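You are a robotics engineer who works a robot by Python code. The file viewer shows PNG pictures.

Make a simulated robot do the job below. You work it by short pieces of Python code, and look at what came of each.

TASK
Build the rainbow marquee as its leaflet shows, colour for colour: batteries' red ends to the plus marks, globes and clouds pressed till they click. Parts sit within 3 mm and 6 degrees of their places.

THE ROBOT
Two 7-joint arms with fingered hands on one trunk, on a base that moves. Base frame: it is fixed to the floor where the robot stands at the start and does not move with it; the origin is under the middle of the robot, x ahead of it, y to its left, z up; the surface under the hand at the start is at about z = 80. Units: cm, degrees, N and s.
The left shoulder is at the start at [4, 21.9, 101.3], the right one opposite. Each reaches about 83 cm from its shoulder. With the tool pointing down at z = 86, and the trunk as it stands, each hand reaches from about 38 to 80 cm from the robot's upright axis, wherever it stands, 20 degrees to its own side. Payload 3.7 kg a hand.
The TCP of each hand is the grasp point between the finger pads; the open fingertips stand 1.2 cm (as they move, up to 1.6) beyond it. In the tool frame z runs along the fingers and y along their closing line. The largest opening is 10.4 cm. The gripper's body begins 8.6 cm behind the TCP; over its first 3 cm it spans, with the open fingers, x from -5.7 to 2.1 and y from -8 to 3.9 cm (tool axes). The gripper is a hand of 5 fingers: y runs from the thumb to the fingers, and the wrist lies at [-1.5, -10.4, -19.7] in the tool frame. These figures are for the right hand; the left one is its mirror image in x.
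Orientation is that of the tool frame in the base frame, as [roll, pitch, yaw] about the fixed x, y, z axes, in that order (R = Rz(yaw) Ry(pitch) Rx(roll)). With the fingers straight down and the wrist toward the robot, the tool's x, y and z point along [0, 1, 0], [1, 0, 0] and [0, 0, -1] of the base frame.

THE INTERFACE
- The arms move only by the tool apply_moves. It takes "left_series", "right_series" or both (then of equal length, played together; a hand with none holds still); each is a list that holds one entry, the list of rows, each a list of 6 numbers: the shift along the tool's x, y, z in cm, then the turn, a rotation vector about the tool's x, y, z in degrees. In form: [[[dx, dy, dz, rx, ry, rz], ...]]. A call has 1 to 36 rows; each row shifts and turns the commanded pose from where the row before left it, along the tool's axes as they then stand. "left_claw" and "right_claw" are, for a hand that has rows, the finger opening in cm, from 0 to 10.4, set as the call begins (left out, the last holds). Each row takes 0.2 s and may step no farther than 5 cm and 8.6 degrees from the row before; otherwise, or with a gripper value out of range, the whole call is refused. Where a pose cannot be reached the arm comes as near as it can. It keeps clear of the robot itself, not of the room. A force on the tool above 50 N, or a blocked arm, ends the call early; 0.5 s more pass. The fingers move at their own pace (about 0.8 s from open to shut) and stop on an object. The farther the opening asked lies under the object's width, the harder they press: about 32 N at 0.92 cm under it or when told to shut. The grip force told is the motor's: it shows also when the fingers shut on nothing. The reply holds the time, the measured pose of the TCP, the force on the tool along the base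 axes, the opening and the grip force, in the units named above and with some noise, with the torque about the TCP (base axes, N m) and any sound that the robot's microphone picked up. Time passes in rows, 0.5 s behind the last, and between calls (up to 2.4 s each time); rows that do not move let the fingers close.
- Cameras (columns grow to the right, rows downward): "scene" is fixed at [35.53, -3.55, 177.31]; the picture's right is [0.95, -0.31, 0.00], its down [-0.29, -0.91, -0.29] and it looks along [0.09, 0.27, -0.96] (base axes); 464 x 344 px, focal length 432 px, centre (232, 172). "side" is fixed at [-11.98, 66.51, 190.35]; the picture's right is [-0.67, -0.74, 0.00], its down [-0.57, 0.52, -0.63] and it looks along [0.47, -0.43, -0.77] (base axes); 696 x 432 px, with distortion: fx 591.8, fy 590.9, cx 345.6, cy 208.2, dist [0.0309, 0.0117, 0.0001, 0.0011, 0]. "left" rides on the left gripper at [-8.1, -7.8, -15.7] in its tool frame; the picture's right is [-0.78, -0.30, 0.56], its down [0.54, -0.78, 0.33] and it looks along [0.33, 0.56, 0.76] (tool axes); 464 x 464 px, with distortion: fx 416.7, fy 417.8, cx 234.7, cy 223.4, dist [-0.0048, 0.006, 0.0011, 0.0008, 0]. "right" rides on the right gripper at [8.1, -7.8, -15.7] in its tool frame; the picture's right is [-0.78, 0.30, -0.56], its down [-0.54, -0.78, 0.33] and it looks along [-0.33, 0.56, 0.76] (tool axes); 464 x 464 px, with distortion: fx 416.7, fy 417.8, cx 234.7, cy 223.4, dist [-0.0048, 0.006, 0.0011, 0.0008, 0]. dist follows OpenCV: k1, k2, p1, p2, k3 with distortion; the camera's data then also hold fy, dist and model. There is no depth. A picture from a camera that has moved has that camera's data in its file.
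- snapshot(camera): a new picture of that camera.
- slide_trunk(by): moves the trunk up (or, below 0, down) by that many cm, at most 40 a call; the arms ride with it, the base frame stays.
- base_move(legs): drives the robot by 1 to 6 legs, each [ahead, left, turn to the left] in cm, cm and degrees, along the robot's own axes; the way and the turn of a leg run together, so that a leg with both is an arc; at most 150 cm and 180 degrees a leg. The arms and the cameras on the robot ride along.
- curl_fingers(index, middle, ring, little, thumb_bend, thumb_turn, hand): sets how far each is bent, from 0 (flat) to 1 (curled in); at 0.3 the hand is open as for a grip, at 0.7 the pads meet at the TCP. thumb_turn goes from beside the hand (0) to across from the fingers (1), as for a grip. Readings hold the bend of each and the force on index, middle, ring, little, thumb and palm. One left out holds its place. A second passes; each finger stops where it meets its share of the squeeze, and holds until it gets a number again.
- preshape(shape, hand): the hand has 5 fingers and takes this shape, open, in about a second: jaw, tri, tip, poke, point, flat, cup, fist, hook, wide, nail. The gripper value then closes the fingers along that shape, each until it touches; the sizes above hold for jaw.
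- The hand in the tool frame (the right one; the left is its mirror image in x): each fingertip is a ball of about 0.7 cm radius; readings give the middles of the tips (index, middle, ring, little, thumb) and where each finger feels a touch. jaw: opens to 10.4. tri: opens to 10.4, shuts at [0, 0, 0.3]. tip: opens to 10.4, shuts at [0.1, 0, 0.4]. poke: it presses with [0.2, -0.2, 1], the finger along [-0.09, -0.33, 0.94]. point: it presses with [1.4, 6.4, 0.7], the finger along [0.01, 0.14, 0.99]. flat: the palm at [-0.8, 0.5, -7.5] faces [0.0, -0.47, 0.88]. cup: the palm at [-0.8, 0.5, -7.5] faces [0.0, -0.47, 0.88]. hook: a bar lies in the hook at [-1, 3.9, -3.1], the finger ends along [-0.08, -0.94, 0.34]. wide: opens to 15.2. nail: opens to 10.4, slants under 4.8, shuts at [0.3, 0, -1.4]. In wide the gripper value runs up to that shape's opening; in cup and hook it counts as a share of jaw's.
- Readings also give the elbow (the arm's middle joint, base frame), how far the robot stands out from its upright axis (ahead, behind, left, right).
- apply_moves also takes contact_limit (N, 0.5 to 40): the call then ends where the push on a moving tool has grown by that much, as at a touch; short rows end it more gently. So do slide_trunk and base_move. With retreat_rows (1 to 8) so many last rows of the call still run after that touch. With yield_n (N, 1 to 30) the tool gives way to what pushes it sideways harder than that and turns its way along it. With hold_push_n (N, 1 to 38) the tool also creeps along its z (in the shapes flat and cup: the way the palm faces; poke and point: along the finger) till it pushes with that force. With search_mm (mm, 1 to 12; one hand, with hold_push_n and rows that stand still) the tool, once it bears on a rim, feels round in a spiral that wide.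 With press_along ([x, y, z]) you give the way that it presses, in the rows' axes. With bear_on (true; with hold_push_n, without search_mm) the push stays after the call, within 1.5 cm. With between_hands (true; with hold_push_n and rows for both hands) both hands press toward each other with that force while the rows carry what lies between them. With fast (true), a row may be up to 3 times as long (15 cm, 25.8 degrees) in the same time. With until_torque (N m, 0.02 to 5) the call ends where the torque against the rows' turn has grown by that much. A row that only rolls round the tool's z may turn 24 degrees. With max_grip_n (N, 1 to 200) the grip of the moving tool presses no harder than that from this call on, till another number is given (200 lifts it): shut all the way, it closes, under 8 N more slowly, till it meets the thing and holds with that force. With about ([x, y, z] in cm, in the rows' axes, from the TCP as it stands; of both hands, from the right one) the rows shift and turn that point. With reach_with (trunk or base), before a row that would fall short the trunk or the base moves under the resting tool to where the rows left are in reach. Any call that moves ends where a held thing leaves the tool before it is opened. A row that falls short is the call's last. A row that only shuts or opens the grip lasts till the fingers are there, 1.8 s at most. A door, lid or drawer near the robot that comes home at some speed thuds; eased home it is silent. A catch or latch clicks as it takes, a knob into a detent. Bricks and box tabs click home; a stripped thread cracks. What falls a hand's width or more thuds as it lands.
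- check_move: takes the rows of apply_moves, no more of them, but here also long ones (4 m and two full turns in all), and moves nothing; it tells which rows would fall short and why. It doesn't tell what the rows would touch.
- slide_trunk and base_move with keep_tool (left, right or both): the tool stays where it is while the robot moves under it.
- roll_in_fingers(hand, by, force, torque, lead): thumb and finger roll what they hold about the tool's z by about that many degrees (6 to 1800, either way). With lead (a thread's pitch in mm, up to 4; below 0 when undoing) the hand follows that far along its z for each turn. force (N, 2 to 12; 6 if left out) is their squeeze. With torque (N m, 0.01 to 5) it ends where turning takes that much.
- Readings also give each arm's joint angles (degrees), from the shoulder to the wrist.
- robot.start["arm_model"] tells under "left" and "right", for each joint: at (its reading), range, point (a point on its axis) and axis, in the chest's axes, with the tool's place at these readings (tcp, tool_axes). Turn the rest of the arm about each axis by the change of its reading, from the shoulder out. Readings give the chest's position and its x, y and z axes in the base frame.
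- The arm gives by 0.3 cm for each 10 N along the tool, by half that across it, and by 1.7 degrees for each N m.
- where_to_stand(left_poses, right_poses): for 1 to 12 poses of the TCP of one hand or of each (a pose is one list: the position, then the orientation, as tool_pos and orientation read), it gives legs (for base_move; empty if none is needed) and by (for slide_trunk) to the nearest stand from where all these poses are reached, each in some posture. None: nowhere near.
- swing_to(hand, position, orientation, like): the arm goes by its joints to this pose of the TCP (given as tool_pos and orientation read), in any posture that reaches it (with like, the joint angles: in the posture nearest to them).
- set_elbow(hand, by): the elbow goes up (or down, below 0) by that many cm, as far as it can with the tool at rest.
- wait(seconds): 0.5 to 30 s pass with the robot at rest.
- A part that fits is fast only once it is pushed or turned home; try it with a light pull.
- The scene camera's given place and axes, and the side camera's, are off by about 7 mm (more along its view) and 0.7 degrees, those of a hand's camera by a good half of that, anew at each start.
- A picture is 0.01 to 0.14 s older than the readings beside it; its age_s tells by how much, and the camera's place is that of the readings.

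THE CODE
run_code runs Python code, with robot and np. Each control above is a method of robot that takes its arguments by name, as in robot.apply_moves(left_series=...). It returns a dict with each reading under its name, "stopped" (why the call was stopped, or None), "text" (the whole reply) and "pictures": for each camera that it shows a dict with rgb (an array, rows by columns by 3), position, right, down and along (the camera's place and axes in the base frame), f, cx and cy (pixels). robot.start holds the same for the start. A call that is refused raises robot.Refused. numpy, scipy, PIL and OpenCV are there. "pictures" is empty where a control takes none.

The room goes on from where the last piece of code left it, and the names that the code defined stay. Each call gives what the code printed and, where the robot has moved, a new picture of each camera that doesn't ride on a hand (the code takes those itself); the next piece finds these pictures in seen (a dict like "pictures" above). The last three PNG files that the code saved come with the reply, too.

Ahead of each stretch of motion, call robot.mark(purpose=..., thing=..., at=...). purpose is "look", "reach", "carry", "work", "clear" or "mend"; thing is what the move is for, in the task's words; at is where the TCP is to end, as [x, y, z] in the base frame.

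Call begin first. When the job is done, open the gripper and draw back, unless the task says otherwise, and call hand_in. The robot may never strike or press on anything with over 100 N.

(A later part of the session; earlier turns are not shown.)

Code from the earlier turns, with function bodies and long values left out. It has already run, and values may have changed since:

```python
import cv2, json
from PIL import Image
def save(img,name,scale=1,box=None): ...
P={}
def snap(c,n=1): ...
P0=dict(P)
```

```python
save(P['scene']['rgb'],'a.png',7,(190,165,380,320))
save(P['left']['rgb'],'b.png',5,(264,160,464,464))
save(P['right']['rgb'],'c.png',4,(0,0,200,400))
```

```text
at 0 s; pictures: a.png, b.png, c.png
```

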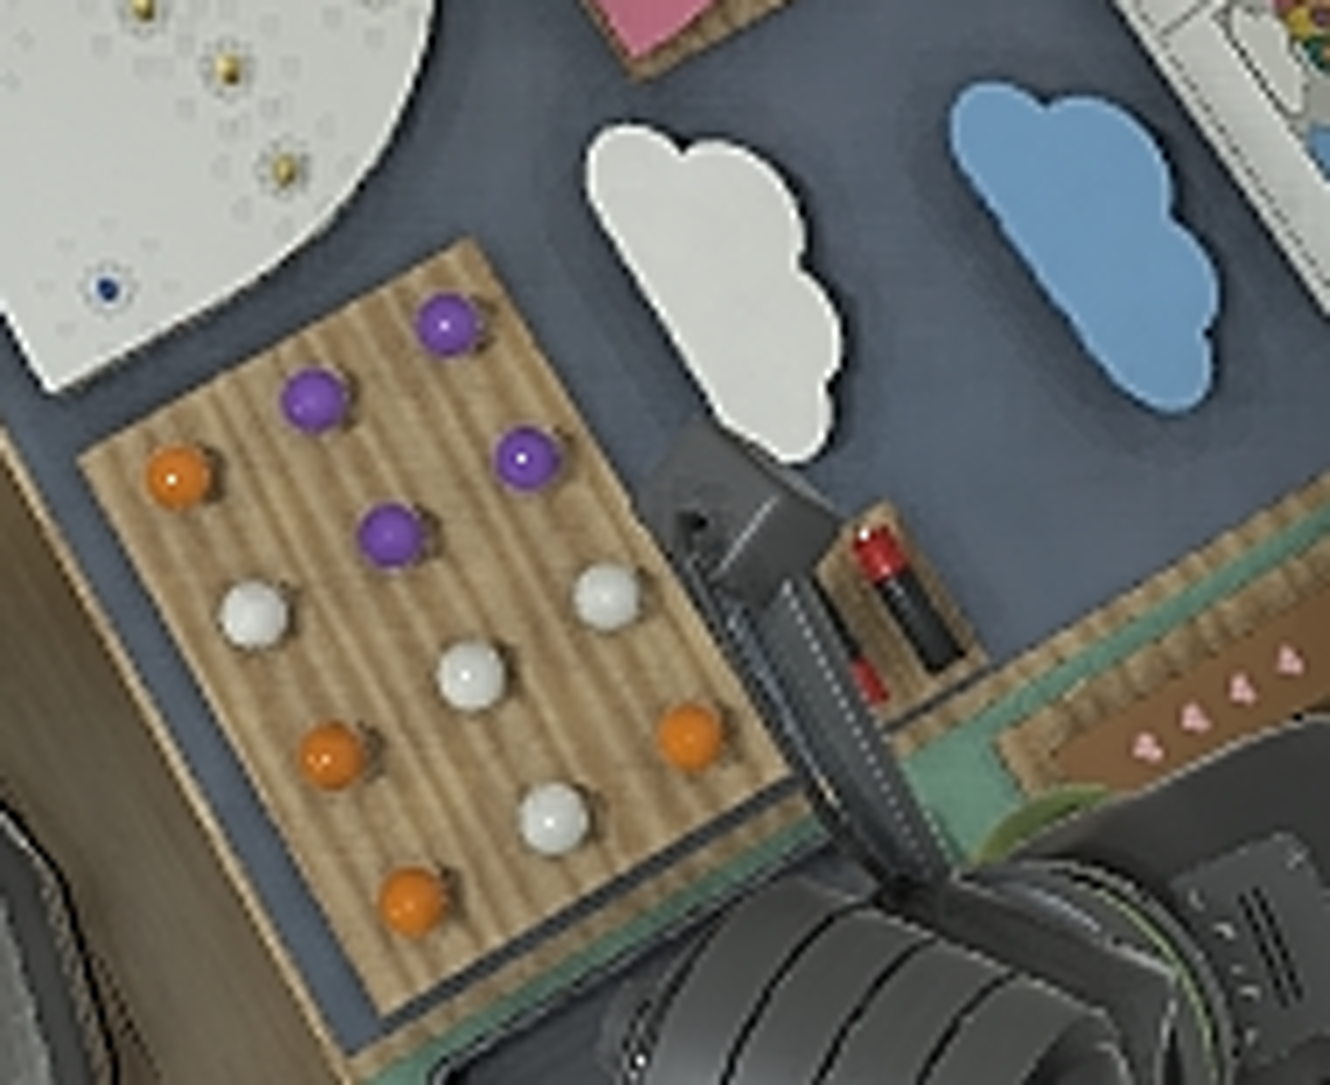

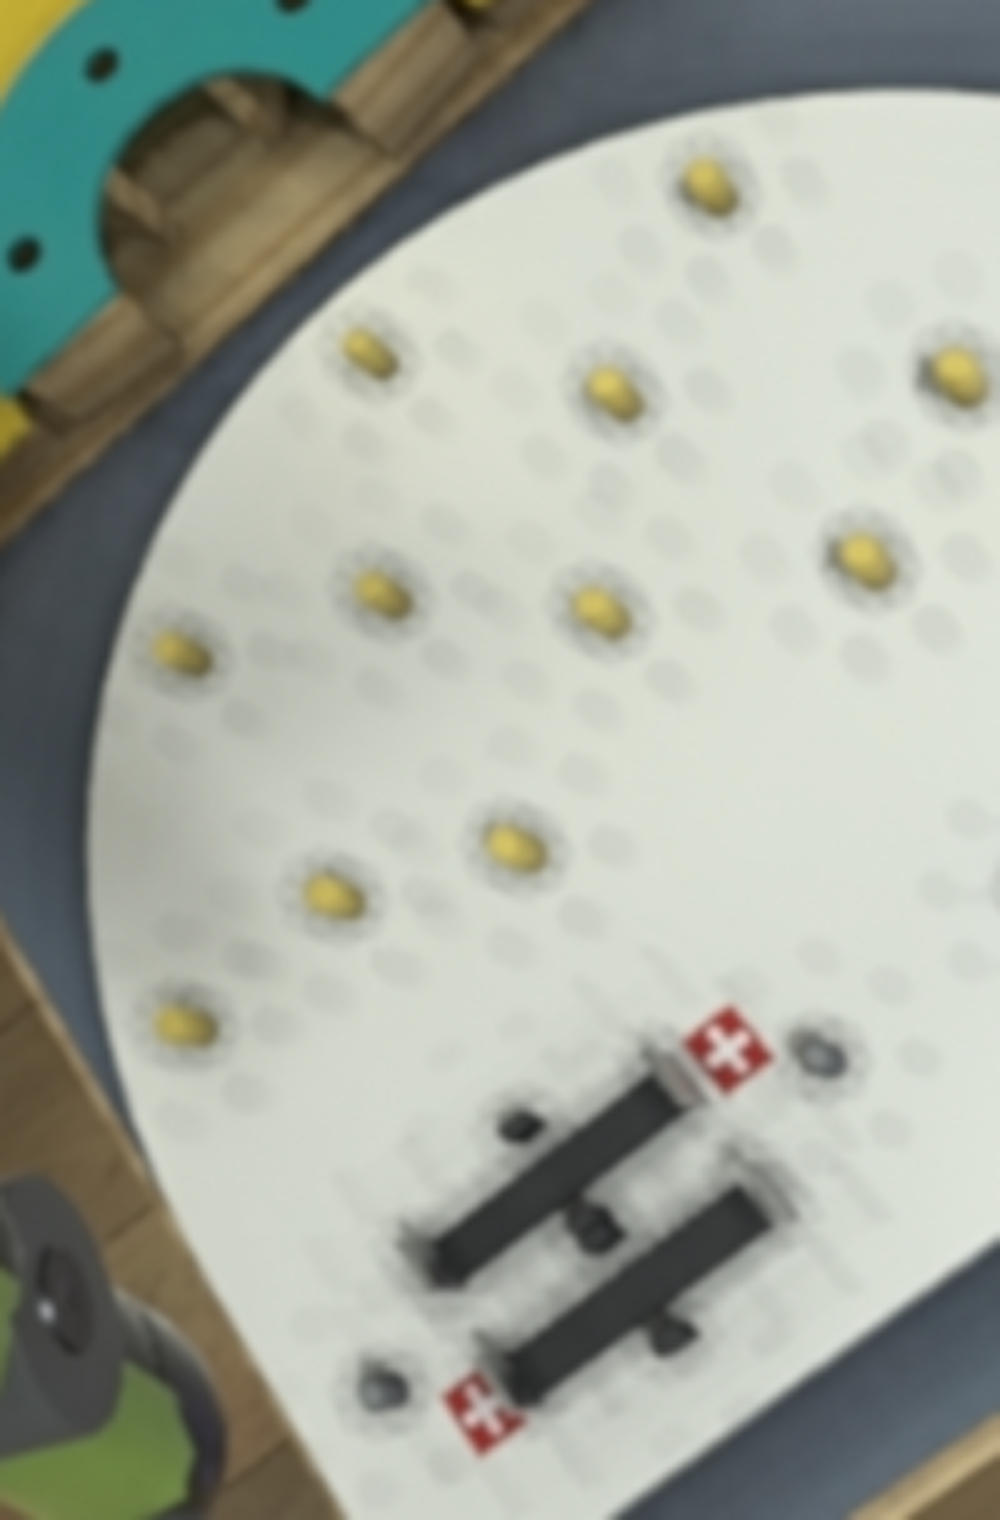

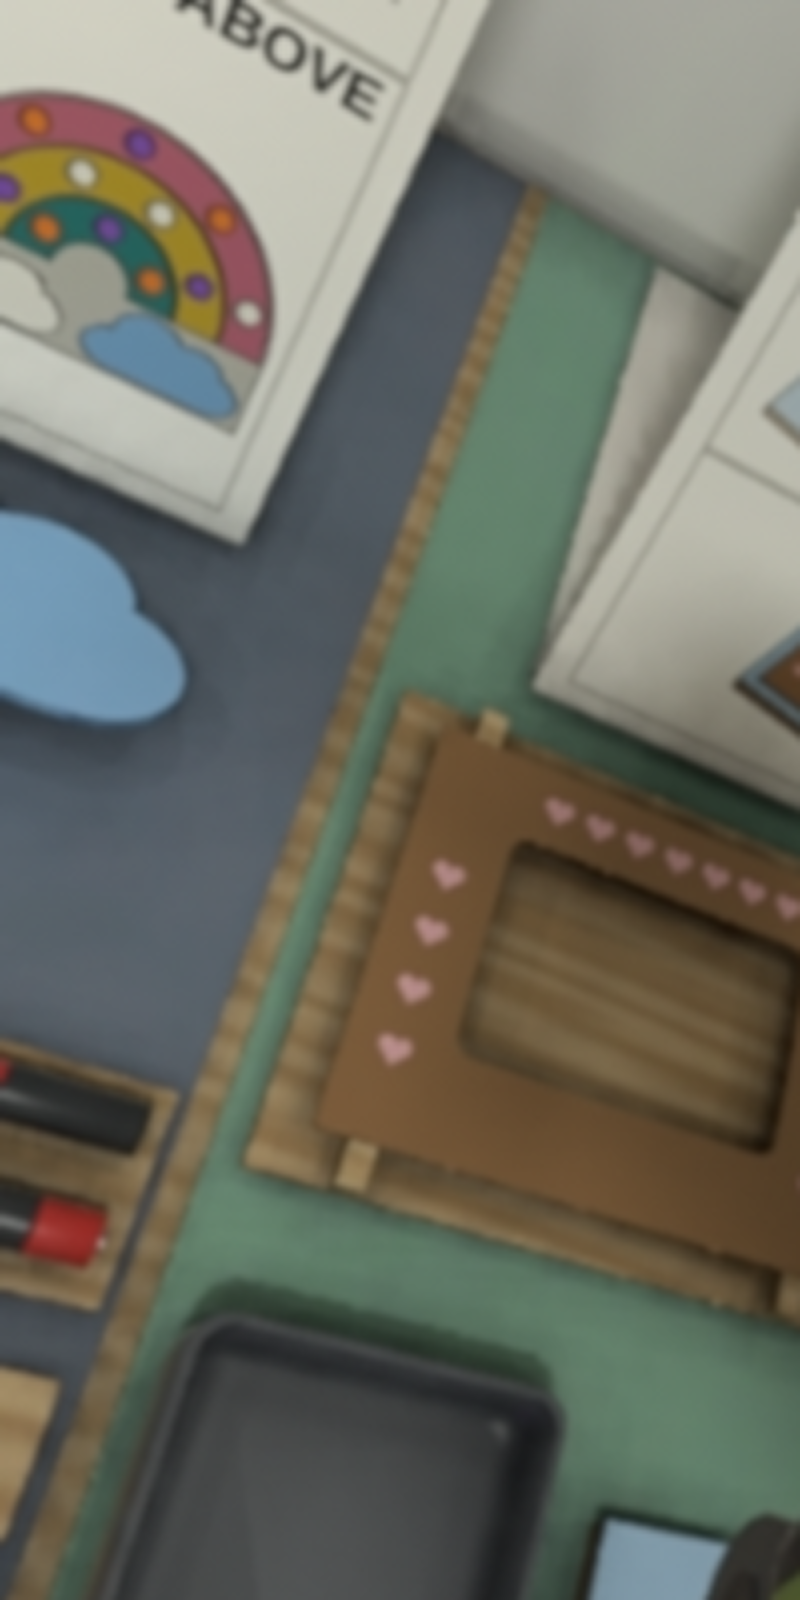

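```python
from scipy.spatial.transform import Rotation as Rot
from scipy.optimize import least_squares
np.set_printoptions(precision=2,suppress=True,linewidth=150)
def camR(p):
    M=np.array([p['right'],p['down'],p['along']]).T
    U,_,Vt=np.linalg.svd(M); return U@Vt
def Kd(p):
    return np.array([[p['f'],0,p['cx']],[0,p.get('fy',p['f']),p['cy']],[0,0,1.]]), np.array(p.get('dist',np.zeros(5)),float)
OFF={c:np.zeros(6) for c in ['scene','side','left','right']}
def campose(p,off=None):
    if off is None: off=OFF[p['name']]
    R=camR(p); t=np.array(p['position'],float)
    return R@Rot.from_rotvec(np.radians(off[3:])).as_matrix(), t+R@off[:3]
def proj(p,X,off=None):
    R,t=campose(p,off); X=np.atleast_2d(X); c=(X-t)@R
    K,d=Kd(p); x=c[:,0]/c[:,2]; y=c[:,1]/c[:,2]; r2=x*x+y*y
    k=1+d[0]*r2+d[1]*r2**2+d[4]*r2**3
    xd=x*k+2*d[2]*x*y+d[3]*(r2+2*x*x); yd=y*k+d[2]*(r2+2*y*y)+2*d[3]*x*y
    return np.stack([K[0,0]*xd+K[0,2]-0.5,K[1,1]*yd+K[1,2]-0.5],1)   # array index coordinates
def ray(p,uv,off=None):
    R,t=campose(p,off); K,d=Kd(p)
    n=cv2.undistortPoints((np.array(uv,float).reshape(-1,1,2)+0.5),K,d).reshape(-1,2)
    v=np.c_[n,np.ones(len(n))]@R.T
    return t,v/np.linalg.norm(v,axis=1)[:,None]
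def onz(p,uv,z,off=None):
    t,v=ray(p,uv,off); return t+v*((z-t[2])/v[:,2])[:,None]
def tri(obs):
    A=np.zeros((3,3));b=np.zeros(3)
    for p,uv in obs:
        t,v=ray(p,uv); v=v[0]; M=np.eye(3)-np.outer(v,v); A+=M;b+=M@t
    return np.linalg.solve(A,b)
for c in P0: P0[c]['name']=c
_snap=snap
def snap(c,n=1):
    p=_snap(c,n); p['name']=c; return p
def cen(p,uv,kind,r=4):
    im=p['rgbf']; u,v=uv
    for it in range(3):
        x0,y0=int(round(u)),int(round(v)); ys,xs=np.mgrid[y0-r-1:y0+r+2,x0-r-1:x0+r+2]
        ys=np.clip(ys,0,im.shape[0]-1);xs=np.clip(xs,0,im.shape[1]-1)
        q=im[ys,xs]; d=np.hypot(xs-u,ys-v)
        if kind=='dark': s=-q.max(2)
        elif kind=='yellow': s=(q[...,0]+q[...,1])/2-q[...,2]
        elif kind=='blue': s=q[...,2]-q[...,0]
        elif kind=='orange': s=q[...,0]-q[...,2]
        elif kind=='purple': s=q[...,2]-q[...,1]
        elif kind=='white': s=q[...,2]
        elif kind=='red': s=q[...,0]-q[...,1]
        bg=np.median(s[(d>r-0.7)&(d<r+1)]); mx=s[d<r].max()
        w=np.clip((s-bg)/(mx-bg)-0.3,0,0.5)*(d<=r)
        u=(w*xs).sum()/w.sum(); v=(w*ys).sum()/w.sum()
    return np.array([u,v])
def Z(pt,box,s): return ((pt[0]+.5)/s-.5+box[0],(pt[1]+.5)/s-.5+box[1])
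S,SD,L,Rr=P0['scene'],P0['side'],P0['left'],P0['right']
obs=[] # (name, picture, uv)
def add(p,box,s,d,kind,r=4):
    for k,pt in d.items():
        uv=np.array(Z(pt,box,s))
        if kind: uv=cen(p,uv,kind,r)
        obs.append((k,p,uv))
add(S,(130,55),7,dict(hp0=(779,202),hp1=(984,220),hp2=(1140,347),hp3=(1190,538),hp4=(1110,720),hy0=(837,268),hy1=(999,318),hy2=(1087,452),hy3=(1056,610),ht0=(851,346),ht1=(969,408),ht2=(972,535)),'dark',3)
add(S,(130,55),7,dict(lp0=(387,396),lp1=(594,416),lp2=(750,548),lp3=(795,747),lp4=(705,939),ly0=(441,485),ly1=(603,535),ly2=(687,675),ly3=(648,838),lt0=(451,582),lt1=(566,646),lt2=(563,776)),'yellow',4)
add(S,(130,55),7,dict(b0=(391,814),b1=(527,1058)),'blue',3)
add(S,(130,55),7,dict(w0=(203,474),w1=(329,705)),'dark',3)
add(L,(190,50),5,dict(hp0=(209,1016),hp1=(224,743),hp3=(628,341),hp4=(926,329),hy0=(291,885),hy1=(343,653),hy2=(523,476),hy3=(765,427),ht0=(394,804),ht1=(472,614),ht2=(663,544)),'dark',5)
add(L,(264,160),5,dict(lp0=(185,1026),lp1=(183,653),lp2=(370,353),lp3=(709,186),ly0=(334,896),ly1=(383,595),ly2=(613,393),ly3=(957,375),lt0=(516,848),lt1=(601,611),lt2=(866,560)),'yellow',7)
add(L,(264,160),5,dict(w0=(383,1388),w1=(822,1054)),'dark',6)
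add(SD,(170,150),6,dict(hp0=(179,927),hp1=(147,759),hp2=(237,601),hp3=(410,510),hy0=(250,827),hy1=(257,688),hy2=(370,581),ht0=(340,760),ht1=(371,652)),'dark',3)
add(SD,(170,150),6,dict(lp0=(517,1164),lp1=(471,980),lp2=(553,807),ly1=(589,927)),'yellow',4)
add(SD,(170,150),6,dict(b0=(931,990),b1=(1092,798)),'blue',3)
# globes
add(S,(190,165),7,dict(gO0=(178,478),gO1=(331,757),gO2=(412,902),gO3=(690,737)),'orange',7)
add(S,(190,165),7,dict(gP0=(314,400),gP1=(447,324),gP2=(391,536),gP3=(527,458)),'purple',7)
add(S,(190,165),7,dict(gW0=(253,615),gW1=(471,676),gW2=(607,596),gW3=(553,819)),'white',7)
gs=dict(gO0=(1219,688),gO1=(1365,513),gO2=(1436,431),gO3=(1222,316),gP0=(1107,623),gP2=(1184,536),gP3=(1077,475),gW0=(1293,598),gW1=(1257,452),gW3=(1328,372))
add(SD,(170,150),6,gs,None)
# corners
add(S,(130,55),7,dict(cBR=(474,1160),cRack=(1402,657),cPR=(1053,826),cPL=(661,203),cTRo=(950,622),cTRi=(897,545),cYRo=(1005,726)),None)
add(SD,(170,150),6,dict(cBR=(1201,817),cRack=(456,368),cPL=(208,1030)),None)
add(L,(190,50),5,dict(cRack=(764,77),cPR=(1129,338),cPL=(213,1190),cTRo=(818,531),cTRi=(696,650),cYRo=(976,432)),None)
add(S,(0,0),3,dict(leafBR=(1144,632),leafBL=(855,211)),None)
add(SD,(80,50),6,dict(leafBR=(1253,680),leafBL=(521,1347)),None)
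add(Rr,(0,0),4,dict(leafBR=(243,545)),None)
names=sorted(set(o[0] for o in obs))
for k in names:
    oo=[(o[1],o[2]) for o in obs if o[0]==k]
    if len(oo)>1:
        X=tri(oo); print(k,X,[ (p['name'],(proj(p,X)[0]-uv).round(1).tolist()) for p,uv in oo])
```

```text
b0 [35.03 28.14 81.3 ] [('scene', [2.7, -3.4]), ('side', [4.7, 1.4])]
b1 [36.95 18.73 81.39] [('scene', [2.8, -3.6]), ('side', [4.6, 1.3])]
cBR [34.24 16.13 80.45] [('scene', [2.3, -3.0]), ('side', [3.8, 1.0])]
cPL [50.57 47.43 80.86] [('scene', [2.5, -4.5]), ('side', [5.0, 1.9]), ('left', [1.9, 0.0])]
cPR [55.1  20.47 82.19] [('scene', [0.7, -1.8]), ('left', [4.6, 0.4])]
cRack [69.58 23.25 79.95] [('scene', [2.8, -3.1]), ('side', [4.1, 0.7]), ('left', [-0.8, 2.7])]
cTRi [52.89 30.6  84.83] [('scene', [0.3, -2.2]), ('left', [5.2, -0.1])]
cTRo [53.66 27.42 84.84] [('scene', [0.4, -1.9]), ('left', [4.6, 0.1])]
cYRo [54.49 23.9  83.37] [('scene', [0.6, -1.8]), ('left', [4.5, 0.3])]
gO0 [37.27 12.17 81.42] [('scene', [2.7, -3.5]), ('side', [4.3, 1.1])]
gO1 [39.25  2.45 81.48] [('scene', [2.8, -3.9]), ('side', [4.4, 0.9])]
gO2 [40.22 -2.43 81.48] [('scene', [2.8, -3.9]), ('side', [4.2, 0.8])]
gO3 [50.06 -0.4  81.28] [('scene', [2.8, -3.8]), ('side', [4.1, 1.1])]
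gP0 [42.18 13.22 81.32] [('scene', [2.7, -3.5]), ('side', [4.3, 1.2])]
gP2 [43.17  8.33 81.36] [('scene', [2.7, -3.6]), ('side', [4.2, 1.1])]
gP3 [48.07  9.34 81.27] [('scene', [2.7, -3.6]), ('side', [4.1, 1.2])]
gW0 [38.25  7.31 81.5 ] [('scene', [2.8, -3.8]), ('side', [4.5, 1.0])]
gW1 [44.12  3.43 81.42] [('scene', [2.9, -3.9]), ('side', [4.4, 1.1])]
gW3 [45.12 -1.39 81.47] [('scene', [2.7, -3.8]), ('side', [4.1, 1.0])]
hp0 [54.56 45.96 81.07] [('scene', [2.6, -4.2]), ('left', [1.3, 0.6]), ('side', [4.7, 1.8])]
hp1 [61.18 42.95 81.16] [('scene', [2.9, -4.0]), ('left', [0.8, 1.2]), ('side', [4.6, 1.6])]
hp2 [64.79 36.66 80.93] [('scene', [2.8, -3.7]), ('side', [4.5, 2.2])]
hp3 [63.95 29.29 81.23] [('scene', [3.1, -3.7]), ('left', [0.1, 2.2]), ('side', [4.5, 1.1])]
hp4 [58.1  23.38 82.34] [('scene', [0.5, -1.9]), ('left', [4.6, 0.1])]
ht0 [54.66 38.54 83.97] [('scene', [2.9, -4.1]), ('left', [1.1, 1.1]), ('side', [4.7, 1.6])]
ht1 [57.73 35.08 83.99] [('scene', [3.1, -4.0]), ('left', [0.7, 1.7]), ('side', [4.6, 1.4])]
ht2 [55.25 30.03 85.24] [('scene', [0.3, -2.2]), ('left', [5.1, -0.2])]
hy0 [55.4  42.14 82.49] [('scene', [2.8, -4.1]), ('left', [1.1, 1.1]), ('side', [4.6, 1.6])]
hy1 [60.16 38.62 82.51] [('scene', [3.0, -4.1]), ('left', [0.9, 1.5]), ('side', [4.6, 1.5])]
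hy2 [61.31 32.84 82.6 ] [('scene', [3.0, -3.7]), ('left', [0.3, 2.0]), ('side', [4.4, 1.2])]
hy3 [57.31 27.15 83.78] [('scene', [0.4, -2.1]), ('left', [4.8, -0.1])]
leafBL [66.67 46.89 79.47] [('scene', [2.7, -3.7]), ('side', [4.7, 2.4])]
leafBR [75.39  5.67 79.5 ] [('scene', [2.9, -3.3]), ('side', [3.2, 1.3]), ('right', [-0.7, 1.1])]
lp0 [39.1  42.77 81.59] [('scene', [2.3, -4.0]), ('left', [1.1, -1.1]), ('side', [5.0, 2.0])]
lp1 [45.79 39.77 81.63] [('scene', [2.7, -3.8]), ('left', [0.9, 0.4]), ('side', [4.7, 1.7])]
lp2 [49.43 33.36 81.62] [('scene', [3.0, -3.8]), ('left', [0.5, 1.1]), ('side', [4.7, 1.5])]
lp3 [47.89 25.57 82.59] [('scene', [0.8, -2.0]), ('left', [5.5, 0.9])]
lt0 [38.69 34.81 82.23] [('scene', [0.7, -2.1]), ('left', [6.0, 1.4])]
lt1 [41.7  31.36 82.5 ] [('scene', [0.7, -1.9]), ('left', [5.5, 1.3])]
lt2 [40.34 27.07 82.16] [('scene', [1.0, -1.7]), ('left', [5.6, 2.0])]
ly0 [39.3  38.1  82.93] [('scene', [0.3, -2.1]), ('left', [5.6, 0.4])]
ly1 [44.75 35.42 81.63] [('scene', [2.8, -3.7]), ('left', [0.3, 0.3]), ('side', [4.8, 1.7])]
ly2 [45.24 29.1  82.69] [('scene', [0.7, -1.9]), ('left', [5.1, 0.9])]
ly3 [42.35 24.07 82.35] [('scene', [1.1, -1.7]), ('left', [5.7, 1.8])]
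w0 [31.68 41.37 81.52] [('scene', [0.5, -2.0]), ('left', [5.7, 1.5])]
w1 [33.67 32.23 80.77] [('scene', [1.2, -1.5]), ('left', [5.2, 3.1])]
at 0 s; pictures: none, as the robot has not moved
```

```python
def BA(obs,zgroups=(),prior_extra=None,verbose=True):
    names=[k for k in sorted(set(o[0] for o in obs)) if sum(o[0]==k for o in obs)>1]
    idx={k:i for i,k in enumerate(names)}
    cams=['scene','side','left','right']
    X0=np.array([tri([(o[1],o[2]) for o in obs if o[0]==k]) for k in names])
    pics=[]
    for o in obs:
        if not any(o[1] is q for q in pics): pics.append(o[1])
    G=[(p,np.array([idx[o[0]] for o in obs if o[1] is p and o[0] in idx]),np.array([o[2] for o in obs if o[1] is p and o[0] in idx]),
        np.array([0.25 if o[0][0] in 'hlb' and not o[0].startswith('leaf') else 0.7 for o in obs if o[1] is p and o[0] in idx])) for p in pics]
    sig={'scene':[.5,.5,.9,.5,.5,.5],'side':[.5,.5,.9,.5,.5,.5],'left':[.25,.25,.25,.3,.3,.3],'right':[.25,.25,.25,.3,.3,.3]}
    def f(x):
        off=dict(zip(cams,x[:24].reshape(4,6))); X=x[24:].reshape(-1,3); r=[]
        for p,ii,uv,s in G:
            if len(ii): r.append(((proj(p,X[ii],off[p['name']])-uv)/s[:,None]).ravel())
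        for c in cams: r.append(off[c]/np.array(sig[c]))
        for g in zgroups:
            z=X[[idx[k] for k in names if k.startswith(g)],2]; r.append((z-z.mean())/0.03)
        return np.concatenate(r)
    s=least_squares(f,np.r_[np.concatenate([OFF[c] for c in cams]),X0.ravel()],loss='soft_l1')
    for c,o in zip(cams,s.x[:24].reshape(4,6)): OFF[c]=o
    X=s.x[24:].reshape(-1,3)
    if verbose: print(OFF,np.sqrt(np.mean(s.fun**2)))
    return dict(zip(names,X))
PT=BA(obs,('hp','hy','ht','g',('lp','ly','lt'),'b'))
for k,X in PT.items():
    print(k,X,[ (o[1]['name'],(proj(o[1],X)[0]-o[2]).round(1).tolist()) for o in obs if o[0]==k])
```

```text
{'scene': array([ 0.51, -0.27, -0.63,  0.44, -0.12,  0.19]), 'side': array([ 0.23,  0.04,  0.24,  0.12,  0.42, -0.14]), 'left': array([ 0.05,  0.03, -0.01,  0.15, -0.24,  0.14]), 'right': array([-0.05, -0.01, -0.02,  0.01, -0.07, -0.01])} 0.2753880729883051
b0 [34.73 28.07 82.71] [('scene', [-0.1, 0.1]), ('side', [-0.1, -0.0])]
b1 [36.64 18.73 82.71] [('scene', [0.0, -0.0]), ('side', [0.0, 0.0])]
cBR [33.95 16.17 81.77] [('scene', [-0.4, 0.5]), ('side', [-0.7, -0.1])]
cPL [50.15 47.07 82.25] [('scene', [-0.1, -0.5]), ('side', [0.1, 0.1]), ('left', [0.2, -0.1])]
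cPR [55.42 20.87 82.42] [('scene', [-0.1, 0.3]), ('left', [-0.1, -0.0])]
cRack [68.99 23.14 81.04] [('scene', [-0.2, 0.7]), ('side', [-0.2, -0.2]), ('left', [-0.2, 0.0])]
cTRi [53.39 31.13 84.81] [('scene', [0.0, -0.2]), ('left', [0.1, 0.0])]
cTRo [54.08 27.86 84.9 ] [('scene', [-0.1, 0.3]), ('left', [-0.1, -0.0])]
cYRo [54.85 24.31 83.53] [('scene', [-0.1, 0.3]), ('left', [-0.1, -0.0])]
gO0 [36.95 12.21 82.66] [('scene', [0.0, 0.1]), ('side', [-0.1, 0.1])]
gO1 [38.92  2.54 82.66] [('scene', [0.2, -0.1]), ('side', [0.2, 0.1])]
gO2 [39.87 -2.31 82.66] [('scene', [0.1, -0.1]), ('side', [0.1, 0.0])]
gO3 [49.58 -0.3  82.65] [('scene', [-0.0, -0.2]), ('side', [0.2, -0.1])]
gP0 [41.82 13.24 82.66] [('scene', [-0.1, 0.0]), ('side', [-0.0, -0.1])]
gP2 [42.79  8.38 82.66] [('scene', [-0.1, 0.0]), ('side', [-0.1, -0.1])]
gP3 [47.63  9.37 82.66] [('scene', [-0.1, -0.0]), ('side', [-0.0, -0.2])]
gW0 [37.94  7.37 82.66] [('scene', [0.2, -0.1]), ('side', [0.1, 0.2])]
gW1 [43.74  3.5  82.66] [('scene', [0.1, -0.2]), ('side', [0.2, 0.1])]
gW3 [44.73 -1.3  82.66] [('scene', [0.1, -0.0]), ('side', [0.0, 0.1])]
hp0 [54.09 45.59 82.42] [('scene', [-0.1, 0.0]), ('left', [-0.0, -0.1]), ('side', [-0.0, -0.0])]
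hp1 [60.65 42.61 82.43] [('scene', [-0.0, 0.1]), ('left', [-0.1, -0.0]), ('side', [-0.0, 0.0])]
hp2 [64.21 36.36 82.43] [('scene', [0.0, 0.0]), ('side', [-0.0, 0.0])]
hp3 [63.37 29.15 82.43] [('scene', [-0.0, 0.0]), ('left', [-0.0, -0.0]), ('side', [-0.0, 0.0])]
hp4 [58.53 23.81 82.43] [('scene', [0.0, 0.1]), ('left', [-0.0, 0.0])]
ht0 [54.19 38.29 85.2 ] [('scene', [0.0, -0.1]), ('left', [0.1, -0.1]), ('side', [0.0, 0.1])]
ht1 [57.22 34.87 85.2 ] [('scene', [0.0, -0.1]), ('left', [-0.0, -0.0]), ('side', [0.1, 0.1])]
ht2 [55.78 30.56 85.2 ] [('scene', [0.0, -0.2]), ('left', [0.1, -0.0])]
hy0 [54.93 41.82 83.78] [('scene', [0.0, 0.0]), ('left', [0.0, 0.0]), ('side', [-0.0, -0.1])]
hy1 [59.62 38.35 83.77] [('scene', [-0.0, -0.1]), ('left', [-0.0, -0.0]), ('side', [0.1, -0.0])]
hy2 [60.78 32.65 83.78] [('scene', [-0.0, 0.2]), ('left', [-0.0, 0.0]), ('side', [-0.1, -0.0])]
hy3 [57.82 27.62 83.78] [('scene', [0.1, -0.1]), ('left', [0.0, 0.0])]
leafBL [66.05 46.46 81.06] [('scene', [-0.1, 0.1]), ('side', [-0.1, -0.0])]
leafBR [74.58  5.64 80.95] [('scene', [-0.1, 0.3]), ('side', [-0.4, -0.2]), ('right', [-0.0, -0.0])]
lp0 [38.83 42.47 83.02] [('scene', [-0.1, -0.1]), ('left', [-0.0, -0.0]), ('side', [0.0, -0.0])]
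lp1 [45.42 39.51 83.03] [('scene', [0.0, 0.0]), ('left', [0.0, 0.1]), ('side', [-0.1, -0.1])]
lp2 [48.98 33.2  83.03] [('scene', [0.0, -0.2]), ('left', [0.0, 0.0]), ('side', [0.1, -0.0])]
lp3 [48.16 26.01 83.02] [('scene', [-0.0, -0.2]), ('left', [0.0, -0.0])]
lt0 [38.95 35.17 83.03] [('scene', [-0.0, -0.2]), ('left', [0.1, -0.0])]
lt1 [41.98 31.77 83.03] [('scene', [0.0, 0.1]), ('left', [-0.0, 0.0])]
lt2 [40.55 27.45 83.03] [('scene', [0.1, -0.0]), ('left', [0.0, 0.0])]
ly0 [39.67 38.67 83.03] [('scene', [-0.0, 0.1]), ('left', [-0.0, -0.0])]
ly1 [44.37 35.23 83.03] [('scene', [0.0, -0.0]), ('left', [-0.0, -0.0]), ('side', [0.0, 0.1])]
ly2 [45.54 29.53 83.03] [('scene', [0.0, 0.2]), ('left', [-0.1, 0.0])]
ly3 [42.58 24.49 83.03] [('scene', [0.1, 0.0]), ('left', [0.0, 0.0])]
w0 [31.98 41.47 82.81] [('scene', [-0.1, 0.2]), ('left', [-0.1, -0.0])]
w1 [33.9  32.32 82.7 ] [('scene', [0.0, -0.1]), ('left', [0.0, 0.0])]
at 0 s; pictures: none, as the robot has not moved
```

```python
def Rrpy(o): return Rot.from_euler('xyz',o,degrees=True).as_matrix()
def Rdown(yaw): return Rrpy([180,0,90+yaw])
st=robot.start
CMD={h:(np.array(st[h+'_tool_pos'],float),Rrpy(st[h+'_orientation'])) for h in ['left','right']}
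def row(p0,R0,p1,R1):
    return list(R0.T@(np.array(p1)-p0))+list(np.degrees(Rot.from_matrix(R0.T@R1).as_rotvec()))
AM=st['arm_model']
def FK(h,q,chest=np.array([0.06,0.19,101.3])):
    m=AM[h]; R=np.eye(3); t=np.zeros(3); pts=[]
    for i in range(7):
        a=np.array(m['axis'][i]);a=a/np.linalg.norm(a);p=np.array(m['point'][i])
        pts.append(R@p+t+chest)
        Ri=Rot.from_rotvec(a*np.radians(q[i]-m['at'][i])).as_matrix()
        t=R@(p-Ri@p)+t; R=R@Ri
    return R@np.array(m['tcp'])+t+chest, R@np.array(m['tool_axes']).T, np.array(pts)
def IK(h,p,R,q0,chest=np.array([0.06,0.19,101.3])):
    rg=np.array(AM[h]['range']); mid=rg.mean(1); hw=(rg[:,1]-rg[:,0])/2
    def f(q):
        a,B,_=FK(h,q,chest); return np.r_[(a-p),20*Rot.from_matrix(R.T@B).as_rotvec(),0.1*((q-mid)/hw)**5,0.0005*(q-q0)]
    s=least_squares(f,np.clip(q0,rg[:,0]+.1,rg[:,1]-.1),bounds=(rg[:,0],rg[:,1]))
    return s.x,np.linalg.norm(s.fun[:6])
q0=np.array(st['left_joint angles'])
tg=dict(teal=(57,35,85),pink=(64,36,82),bt=(42,32,83),bp4=(42,20,83),bat=(33,37,82),bcl=(35.5,23.5,83),gO0=(37,12,83),gO0h=(37,12,90),gO2=(40,-2.3,83),gO2h=(40,-2.3,90),gO3=(50,0,83),tray=(56,1,82),wc=(55,12,83),bc=(66,10,83))
p0,R0=CMD['left']
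for k,p in tg.items():
    q,e=IK('left',np.array(p,float),Rdown(11.5),q0)
    r=robot.check_move(left_series=[[row(p0,R0,p,Rdown(11.5))]])
    print(k,q.round(0),round(e,2),FK('left',q)[2][3].round(0),'|',r['text'][:300])
print(r.keys())
```

```text
teal [ 72.  58. -59.  94.  56. -79.  43.] 0.0 [22. 48. 97.] | every row is in reach
left fingertips at the last pose, as now bent (base frame): [[62.7, 35.3, 84.9], [62.5, 37.0, 84.8], [62.2, 38.7, 85.2], [61.6, 40.1, 87.1], [51.1, 33.6, 84.9]]
pink [ 71.  46. -57.  73.  52. -73.  33.] 0.0 [26. 44. 95.] | every row is in reach
left fingertips at the last pose, as now bent (base frame): [[69.7, 36.3, 81.9], [69.5, 38.0, 81.8], [69.2, 39.7, 82.2], [68.6, 41.1, 84.1], [58.1, 34.6, 82.0]]
bt [ 62.  78. -56. 131.  57. -81.  63.] 0.0 [12. 53. 99.] | every row is in reach
left fingertips at the last pose, as now bent (base frame): [[47.7, 32.4, 82.8], [47.5, 34.1, 82.7], [47.2, 35.7, 83.1], [46.6, 37.2, 85.0], [36.1, 30.6, 82.9]]
bp4 [ 89.  57. -86. 134.  55. -91.  87.] 0.0 [ 23.  47. 101.] | every row is in reach
left fingertips at the last pose, as now bent (base frame): [[47.7, 20.4, 82.8], [47.4, 22.1, 82.7], [47.2, 23.7, 83.1], [46.6, 25.2, 85.0], [36.1, 18.6, 82.9]]
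bat [ 68. 105. -70. 143.  61. -63.  60.] 0.0 [ -1.  53. 104.] | every row is in reach
left fingertips at the last pose, as now bent (base frame): [[38.7, 37.4, 81.8], [38.5, 39.1, 81.7], [38.2, 40.8, 82.1], [37.6, 42.2, 84.0], [27.1, 35.7, 81.9]]
bcl [  60.   64.  -51.  144.   56. -103.   78.] 1.16 [18. 50. 95.] | left hand would fall short: row 1 (row 1: joint 4 at its end (1 is at the shoulder); short by 6.3 cm and 3.0 degrees; the last pose is in reach with the trunk moved by -10.0 cm; with reach_with the robot looks for a place from which the rows are in reach)
left fingertips at the last pose, as now ben
gO0 [ 105.   38. -102.  140.   62.  -93.  113.] 0.0 [ 29.  40. 108.] | every row is in reach
left fingertips at the last pose, as now bent (base frame): [[42.7, 12.4, 82.8], [42.4, 14.1, 82.7], [42.2, 15.7, 83.1], [41.6, 17.2, 85.0], [31.1, 10.7, 82.9]]
gO0h [119.  39. -99. 137.  77. -92. 108.] 0.0 [ 27.  40. 114.] | every row is in reach
left fingertips at the last pose, as now bent (base frame): [[42.7, 12.4, 89.8], [42.4, 14.1, 89.7], [42.2, 15.7, 90.1], [41.6, 17.2, 92.0], [31.1, 10.7, 89.9]]
gO2 [ 108.    9. -103.  116.   69.  -91.  120.] 0.0 [ 34.  25. 111.] | every row is in reach
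left fingertips at the last pose, as now bent (base frame): [[45.6, -1.9, 82.8], [45.4, -0.2, 82.7], [45.2, 1.4, 83.1], [44.6, 2.9, 85.0], [34.1, -3.7, 82.9]]
gO2h [ 119.   10. -100.  114.   80.  -90.  114.] 0.0 [ 32.  26. 116.] | every row is in reach
left fingertips at the last pose, as now bent (base frame): [[45.6, -1.9, 89.8], [45.4, -0.2, 89.7], [45.2, 1.4, 90.1], [44.6, 2.9, 92.0], [34.0, -3.7, 89.9]]
gO3 [ 97.  15. -96. 100.  60. -90.  98.] 0.0 [ 35.  28. 105.] | every row is in reach
left fingertips at the last pose, as now bent (base frame): [[55.6, 0.4, 82.8], [55.4, 2.0, 82.7], [55.2, 3.7, 83.1], [54.6, 5.1, 85.0], [44.1, -1.4, 82.9]]
tray [ 90.  14. -89.  88.  53. -87.  85.] 0.0 [ 35.  28. 101.] | every row is in reach
left fingertips at the last pose, as now bent (base frame): [[61.6, 1.3, 81.9], [61.4, 3.0, 81.8], [61.2, 4.7, 82.2], [60.6, 6.1, 84.1], [50.1, -0.4, 81.9]]
wc [ 88.  33. -84. 101.  53. -87.  79.] 0.0 [ 32.  38. 100.] | every row is in reach
left fingertips at the last pose, as now bent (base frame): [[60.7, 12.3, 82.9], [60.4, 14.0, 82.8], [60.2, 15.7, 83.2], [59.6, 17.1, 85.1], [49.1, 10.6, 82.9]]
bc [ 83.  17. -74.  67.  46. -81.  59.] 0.0 [35. 30. 98.] | every row is in reach
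left fingertips at the last pose, as now bent (base frame): [[71.7, 10.3, 82.9], [71.4, 12.0, 82.8], [71.2, 13.7, 83.2], [70.6, 15.1, 85.1], [60.1, 8.6, 83.0]]
dict_keys(['stopped', 'text', 'every row is in reach', 'left fingertips at the last pose, as now bent (base frame)', 'pictures'])
at 0 s; pictures: scene, side
```

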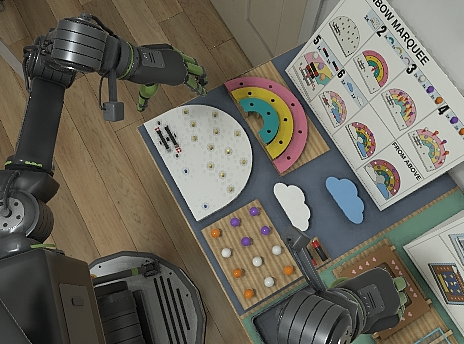

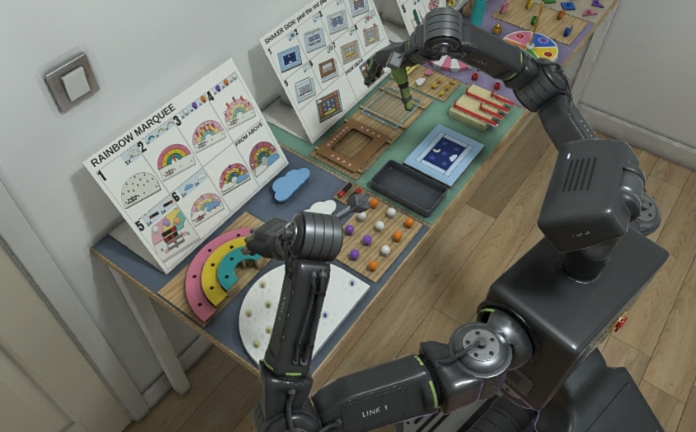

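```python
for dz,dx in [(0,0),(12,0),(20,0),(12,-4),(0,-6)]:
    ch=np.array([0.06+dx,0.19,101.3+dz]); print('trunk',dz,'base',dx)
    for k,p in tg.items():
        q,e=IK('left',np.array(p,float),Rdown(11.5),np.array([72,58,-59,94,56,-79,43.]),ch)
        print('  ',k,q.round(0),round(e,2),FK('left',q,ch)[2][3].round(0))
print(robot.where_to_stand(left_poses=[list(p)+[180,0,101.5] for p in tg.values()]))
```

```text
trunk 0 base 0
   teal [ 78.  59. -67.  94.  59. -76.  45.] 0.0 [21. 48. 98.]
   pink [ 75.  48. -64.  73.  56. -70.  35.] 0.0 [26. 44. 97.]
   bt [ 70.  79. -66. 131.  58. -79.  64.] 0.0 [ 12.  53. 100.]
   bp4 [ 93.  57. -90. 134.  56. -89.  88.] 0.0 [ 23.  47. 102.]
   bat [ 69. 104. -71. 143.  61. -63.  59.] 0.0 [ -1.  53. 104.]
   bcl [  61.   64.  -53.  144.   56. -102.   78.] 1.16 [18. 50. 95.]
   gO0 [ 107.   38. -104.  140.   62.  -92.  114.] 0.0 [ 29.  40. 109.]
   gO0h [ 121.   39. -101.  137.   78.  -90.  108.] 0.0 [ 26.  40. 114.]
   gO2 [ 109.    9. -104.  116.   69.  -90.  120.] 0.0 [ 34.  25. 111.]
   gO2h [ 120.   10. -101.  114.   81.  -89.  115.] 0.0 [ 31.  25. 117.]
   gO3 [ 99.  15. -98. 100.  61. -88.  99.] 0.0 [ 35.  28. 106.]
   tray [ 91.  14. -91.  88.  55. -86.  86.] 0.0 [ 35.  28. 102.]
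   wc [ 90.  33. -88. 101.  54. -85.  80.] 0.0 [ 32.  38. 102.]
   bc [ 85.  18. -77.  67.  49. -79.  61.] 0.0 [35. 30. 99.]
trunk 12 base 0
   teal [ 60.  58. -64.  92.  48. -64.  49.] 0.0 [ 20.  48. 105.]
   pink [ 62.  45. -64.  69.  49. -57.  38.] 0.0 [ 25.  43. 103.]
   bt [ 50.  76. -69. 127.  36. -66.  72.] 0.0 [ 12.  52. 108.]
   bp4 [ 61.  55. -81. 130.  31. -86.  87.] 0.0 [ 21.  47. 104.]
   bat [ 51.  97. -83. 137.  27. -50.  79.] 0.0 [  3.  54. 115.]
   bcl [ 52.  67. -77. 142.  26. -85.  88.] 0.0 [ 15.  50. 105.]
   gO0 [  77.   39. -103.  135.   33.  -96.  111.] 0.0 [ 29.  40. 107.]
   gO0h [  96.   38. -105.  139.   50.  -94.  115.] 0.0 [ 30.  40. 116.]
   gO2 [  86.    9. -107.  113.   47.  -94.  121.] 0.0 [ 35.  25. 110.]
   gO2h [ 100.    8. -106.  116.   60.  -92.  122.] 0.0 [ 35.  25. 118.]
   gO3 [ 77.  15. -94.  97.  39. -88.  97.] 0.0 [ 34.  28. 106.]
   tray [ 71.  13. -85.  83.  35. -83.  84.] 0.0 [ 34.  27. 103.]
   wc [ 68.  32. -80.  98.  35. -82.  78.] 0.0 [ 30.  37. 103.]
   bc [ 70.  16. -74.  63.  36. -71.  62.] 0.0 [ 33.  29. 103.]
trunk 20 base 0
   teal [ 52.  54. -65.  86.  41. -55.  51.] 0.0 [ 20.  47. 110.]
   pink [ 56.  41. -65.  59.  46. -47.  37.] 0.0 [ 25.  41. 108.]
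   bt [ 39.  71. -70. 119.  24. -59.  77.] 0.0 [ 12.  51. 112.]
   bp4 [ 43.  52. -75. 121.  17. -80.  84.] 0.0 [ 19.  46. 106.]
   bat [ 36.  88. -82. 127.   9. -47.  92.] 0.0 [  6.  54. 119.]
   bcl [ 34.  63. -74. 133.  11. -78.  88.] 0.0 [ 14.  49. 108.]
   gO0 [ 49.  39. -89. 126.  14. -94.  98.] 0.0 [ 24.  41. 105.]
   gO0h [  74.   39. -102.  134.   31.  -96.  110.] 0.0 [ 29.  40. 114.]
   gO2 [  66.   10. -102.  105.   28.  -95.  112.] 0.0 [ 33.  26. 108.]
   gO2h [  83.    9. -107.  112.   45.  -94.  120.] 0.0 [ 35.  25. 117.]
   gO3 [ 60.  13. -87.  90.  23. -86.  91.] 0.0 [ 31.  27. 106.]
   tray [ 58.  10. -80.  75.  23. -77.  81.] 0.0 [ 31.  26. 105.]
   wc [ 55.  29. -75.  90.  24. -76.  76.] 0.0 [ 28.  35. 105.]
   bc [ 63.  12. -74.  54.  30. -61.  62.] 0.0 [ 32.  27. 108.]
trunk 12 base -4
   teal [ 63.  51. -64.  81.  49. -63.  43.] 0.0 [ 19.  46. 105.]
   pink [ 66.  37. -64.  53.  51. -54.  29.] 0.0 [ 24.  40. 104.]
   bt [ 52.  70. -67. 119.  39. -66.  67.] 0.0 [ 10.  51. 106.]
   bp4 [ 62.  52. -79. 121.  33. -83.  82.] 0.0 [ 19.  46. 104.]
   bat [ 50.  91. -77. 131.  33. -53.  74.] 0.0 [  1.  54. 113.]
   bcl [ 54.  64. -76. 135.  30. -83.  84.] 0.0 [ 13.  50. 105.]
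   gO0 [ 74.  39. -97. 128.  34. -93. 103.] 0.0 [ 25.  40. 106.]
   gO0h [  92.   39. -101.  131.   49.  -92.  106.] 0.0 [ 26.  40. 114.]
   gO2 [  82.   10. -102.  106.   44.  -92.  112.] 0.0 [ 31.  26. 109.]
   gO2h [  96.   10. -103.  109.   57.  -91.  113.] 0.0 [ 31.  26. 116.]
   gO3 [ 74.  13. -89.  88.  37. -86.  89.] 0.0 [ 30.  27. 105.]
   tray [ 70.   9. -81.  72.  34. -79.  77.] 0.0 [ 30.  25. 103.]
   wc [ 68.  28. -77.  87.  35. -78.  72.] 0.0 [ 27.  35. 103.]
   bc [ 73.   8. -73.  45.  39. -63.  54.] 0.0 [ 30.  24. 105.]
trunk 0 base -6
   teal [ 79.  49. -66.  77.  58. -74.  37.] 0.0 [20. 45. 98.]
   pink [ 80.  35. -63.  49.  55. -65.  24.] 0.0 [25. 39. 97.]
   bt [ 73.  70. -68. 118.  57. -79.  59.] 0.0 [10. 51. 99.]
   bp4 [ 89.  52. -86. 121.  55. -86.  80.] 0.0 [ 19.  46. 101.]
   bat [ 66.  92. -65. 132.  60. -68.  58.] 0.0 [ -1.  54. 102.]
   bcl [ 87.  65. -83. 135.  55. -88.  81.] 0.0 [ 13.  50. 101.]
   gO0 [101.  39. -99. 128.  59. -90. 102.] 0.0 [ 23.  40. 106.]
   gO0h [114.  39. -98. 126.  72. -90.  98.] 0.0 [ 22.  40. 112.]
   gO2 [ 103.   11. -101.  105.   65.  -89.  108.] 0.0 [ 29.  26. 108.]
   gO2h [114.  11. -99. 103.  76. -88. 104.] 0.0 [ 27.  26. 114.]
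   gO3 [ 93.  13. -92.  86.  56. -86.  87.] 0.0 [ 29.  27. 103.]
   tray [ 87.   9. -84.  70.  50. -83.  74.] 0.0 [ 30.  25. 100.]
   wc [ 86.  27. -82.  85.  52. -82.  69.] 0.0 [ 27.  35. 100.]
   bc [ 86.   5. -73.  38.  48. -70.  46.] 0.0 [ 30.  23. 100.]
Traceback (most recent call last):
  File "code8", line 7, in <module>
    print(robot.where_to_stand(left_poses=[list(p)+[180,0,101.5] for p in tg.values()]))
          ~~~~~~~~~~~~~~~~~~~~^^^^^^^^^^^^^^^^^^^^^^^^^^^^^^^^^^^^^^^^^^^^^^^^^^^^^^^^^
Refused: left_poses must be a list of 1 to 12 entries
at 0 s; pictures: none, as the robot has not moved
```

```python
for i in range(4):
    r=robot.snapshot(camera='left'); p=r['pictures']['left']
    print({k:v for k,v in r.items() if k not in('pictures','text')}, p['position'].round(3).tolist(),p['along'].tolist())
print(r['text'])
```

```text
{'stopped': None, 'taken': ''} [28.93, 26.63, 121.3] [0.5551, 0.335, -0.7613]
{'stopped': None, 'taken': ''} [28.93, 26.63, 121.3] [0.5551, 0.335, -0.7613]
{'stopped': None, 'taken': ''} [28.93, 26.63, 121.3] [0.5551, 0.335, -0.7613]
{'stopped': None, 'taken': ''} [28.93, 26.63, 121.3] [0.5551, 0.335, -0.7613]
taken
at 0 s; pictures: none, as the robot has not moved
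```

```python
def show(r,h='left'):
    ks=['stopped','time_s']+[k for k in r if k.startswith(h)]+[k for k in r if not k.startswith(('left','right')) and k not in('stopped','time_s','text','pictures','stands out','chest axes','robot x, y, heading','trunk travel left (down, up)')]
    print({k.replace(h+'_',''):r[k] for k in ks if k in r})
robot.mark(purpose='reach',thing='teal arc',at=[57.2,34.9,85.0])
r=robot.slide_trunk(by=18,keep_tool='left'); show(r)
r=robot.preshape(shape='tri',hand='left'); show(r)
print(r['text'])
p=snap('left',4); print(p['position'],p['along'])
save(p['rgb'],'a.png',2)
```

```text
{'stopped': None, 'time_s': 3.2, 'tool_pos': [36.8, 34.64, 105.31], 'orientation': [-179.9, 0.0, 90.1], 'ft_force': [-0.4, 0.7, 0.2], 'wrist_torque': [0.01, 0.0, 0.0], 'width': 10.39, 'grip_force': 0.1, 'shape': 'jaw', 'bend': [0.3, 0.3, 0.3, 0.3, 0.3, 0.97], 'finger forces': [0.0, 0.1, 0.0, 0.0, 0.0, 0.1], 'fingertips': [[-0.6, 5.79, 0.33], [1.08, 5.86, 0.43], [2.79, 5.95, -0.06], [4.18, 5.71, -1.85], [-0.04, -5.88, 0.16]], 'joint angles': [54.9, 96.7, -42.7, 135.2, 76.6, -68.2, 44.4], 'elbow': [2.94, 53.72, 121.84], 'chest position': [0.39, 0.17, 119.09]}
{'stopped': None, 'time_s': 4.1, 'tool_pos': [36.83, 34.73, 105.27], 'orientation': [-179.9, 0.0, 90.1], 'ft_force': [-0.1, -0.3, 0.2], 'wrist_torque': [-0.02, 0.0, 0.01], 'width': 10.21, 'grip_force': 0.1, 'shape': 'tri', 'bend': [0.31, 0.3, 0.93, 0.93, 0.3, 0.97], 'finger forces': [0.0, 0.1, 0.1, 0.0, 0.0, 0.0], 'fingertips': [[-0.75, 5.8, 0.34], [0.86, 5.88, 0.41], [2.5, -0.67, -5.19], [3.71, -0.88, -5.7], [-0.04, -5.88, 0.16]], 'joint angles': [55.0, 96.7, -42.7, 135.2, 76.6, -68.3, 44.3], 'elbow': [2.94, 53.72, 121.84], 'chest position': [0.38, 0.18, 119.08]}
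time_s: 4.1
left_tool_pos: [36.83, 34.73, 105.27]
left_orientation: [-179.9, 0.0, 90.1]
left_ft_force: [-0.1, -0.3, 0.2]
left_wrist_torque: [-0.02, 0.0, 0.01]
left_width: 10.21
left_grip_force: 0.1
left_shape: tri
left_bend: [0.31, 0.3, 0.93, 0.93, 0.3, 0.97]
left_finger forces: [0.0, 0.1, 0.1, 0.0, 0.0, 0.0]
left_fingertips: [[-0.75, 5.8, 0.34], [0.86, 5.88, 0.41], [2.5, -0.67, -5.19], [3.71, -0.88, -5.7], [-0.04, -5.88, 0.16]]
left_joint angles: [55.0, 96.7, -42.7, 135.2, 76.6, -68.3, 44.3]
left_elbow: [2.94, 53.72, 121.84]
right_tool_pos: [54.35, -7.32, 127.12]
right_orientation: [-179.8, 0.0, 90.0]
right_ft_force: [0.6, 0.1, 0.3]
right_wrist_torque: [0.0, -0.02, -0.01]
right_width: 10.34
right_grip_force: 0.0
right_shape: jaw
right_bend: [0.3, 0.3, 0.3, 0.3, 0.3, 0.97]
right_finger forces: [0.0, 0.0, 0.0, 0.0, 0.0, 0.0]
right_fingertips: [[0.63, 5.76, 0.29], [-1.16, 5.93, 0.41], [-2.68, 5.91, -0.06], [-4.36, 5.65, -1.82], [0.0, -5.97, 0.2]]
right_joint angles: [108.6, 18.3, -63.0, 77.3, -112.4, 105.6, -128.3]
right_elbow: [32.84, -30.37, 129.62]
trunk travel left (down, up): [-43.0, 4.1]
robot x, y, heading: [-0.19, -0.16, -0.1]
stands out: [62.0, 32.3, 60.7, 37.7]
chest position: [0.38, 0.18, 119.08]
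chest axes: [[1.0, 0.0, -0.0017], [0.0, 1.0, -0.0015], [0.0017, 0.0015, 1.0]]
[ 28.92  26.61 121.3 ] [ 0.55  0.33 -0.76]
at 4 s; pictures: scene, side, a.png
```

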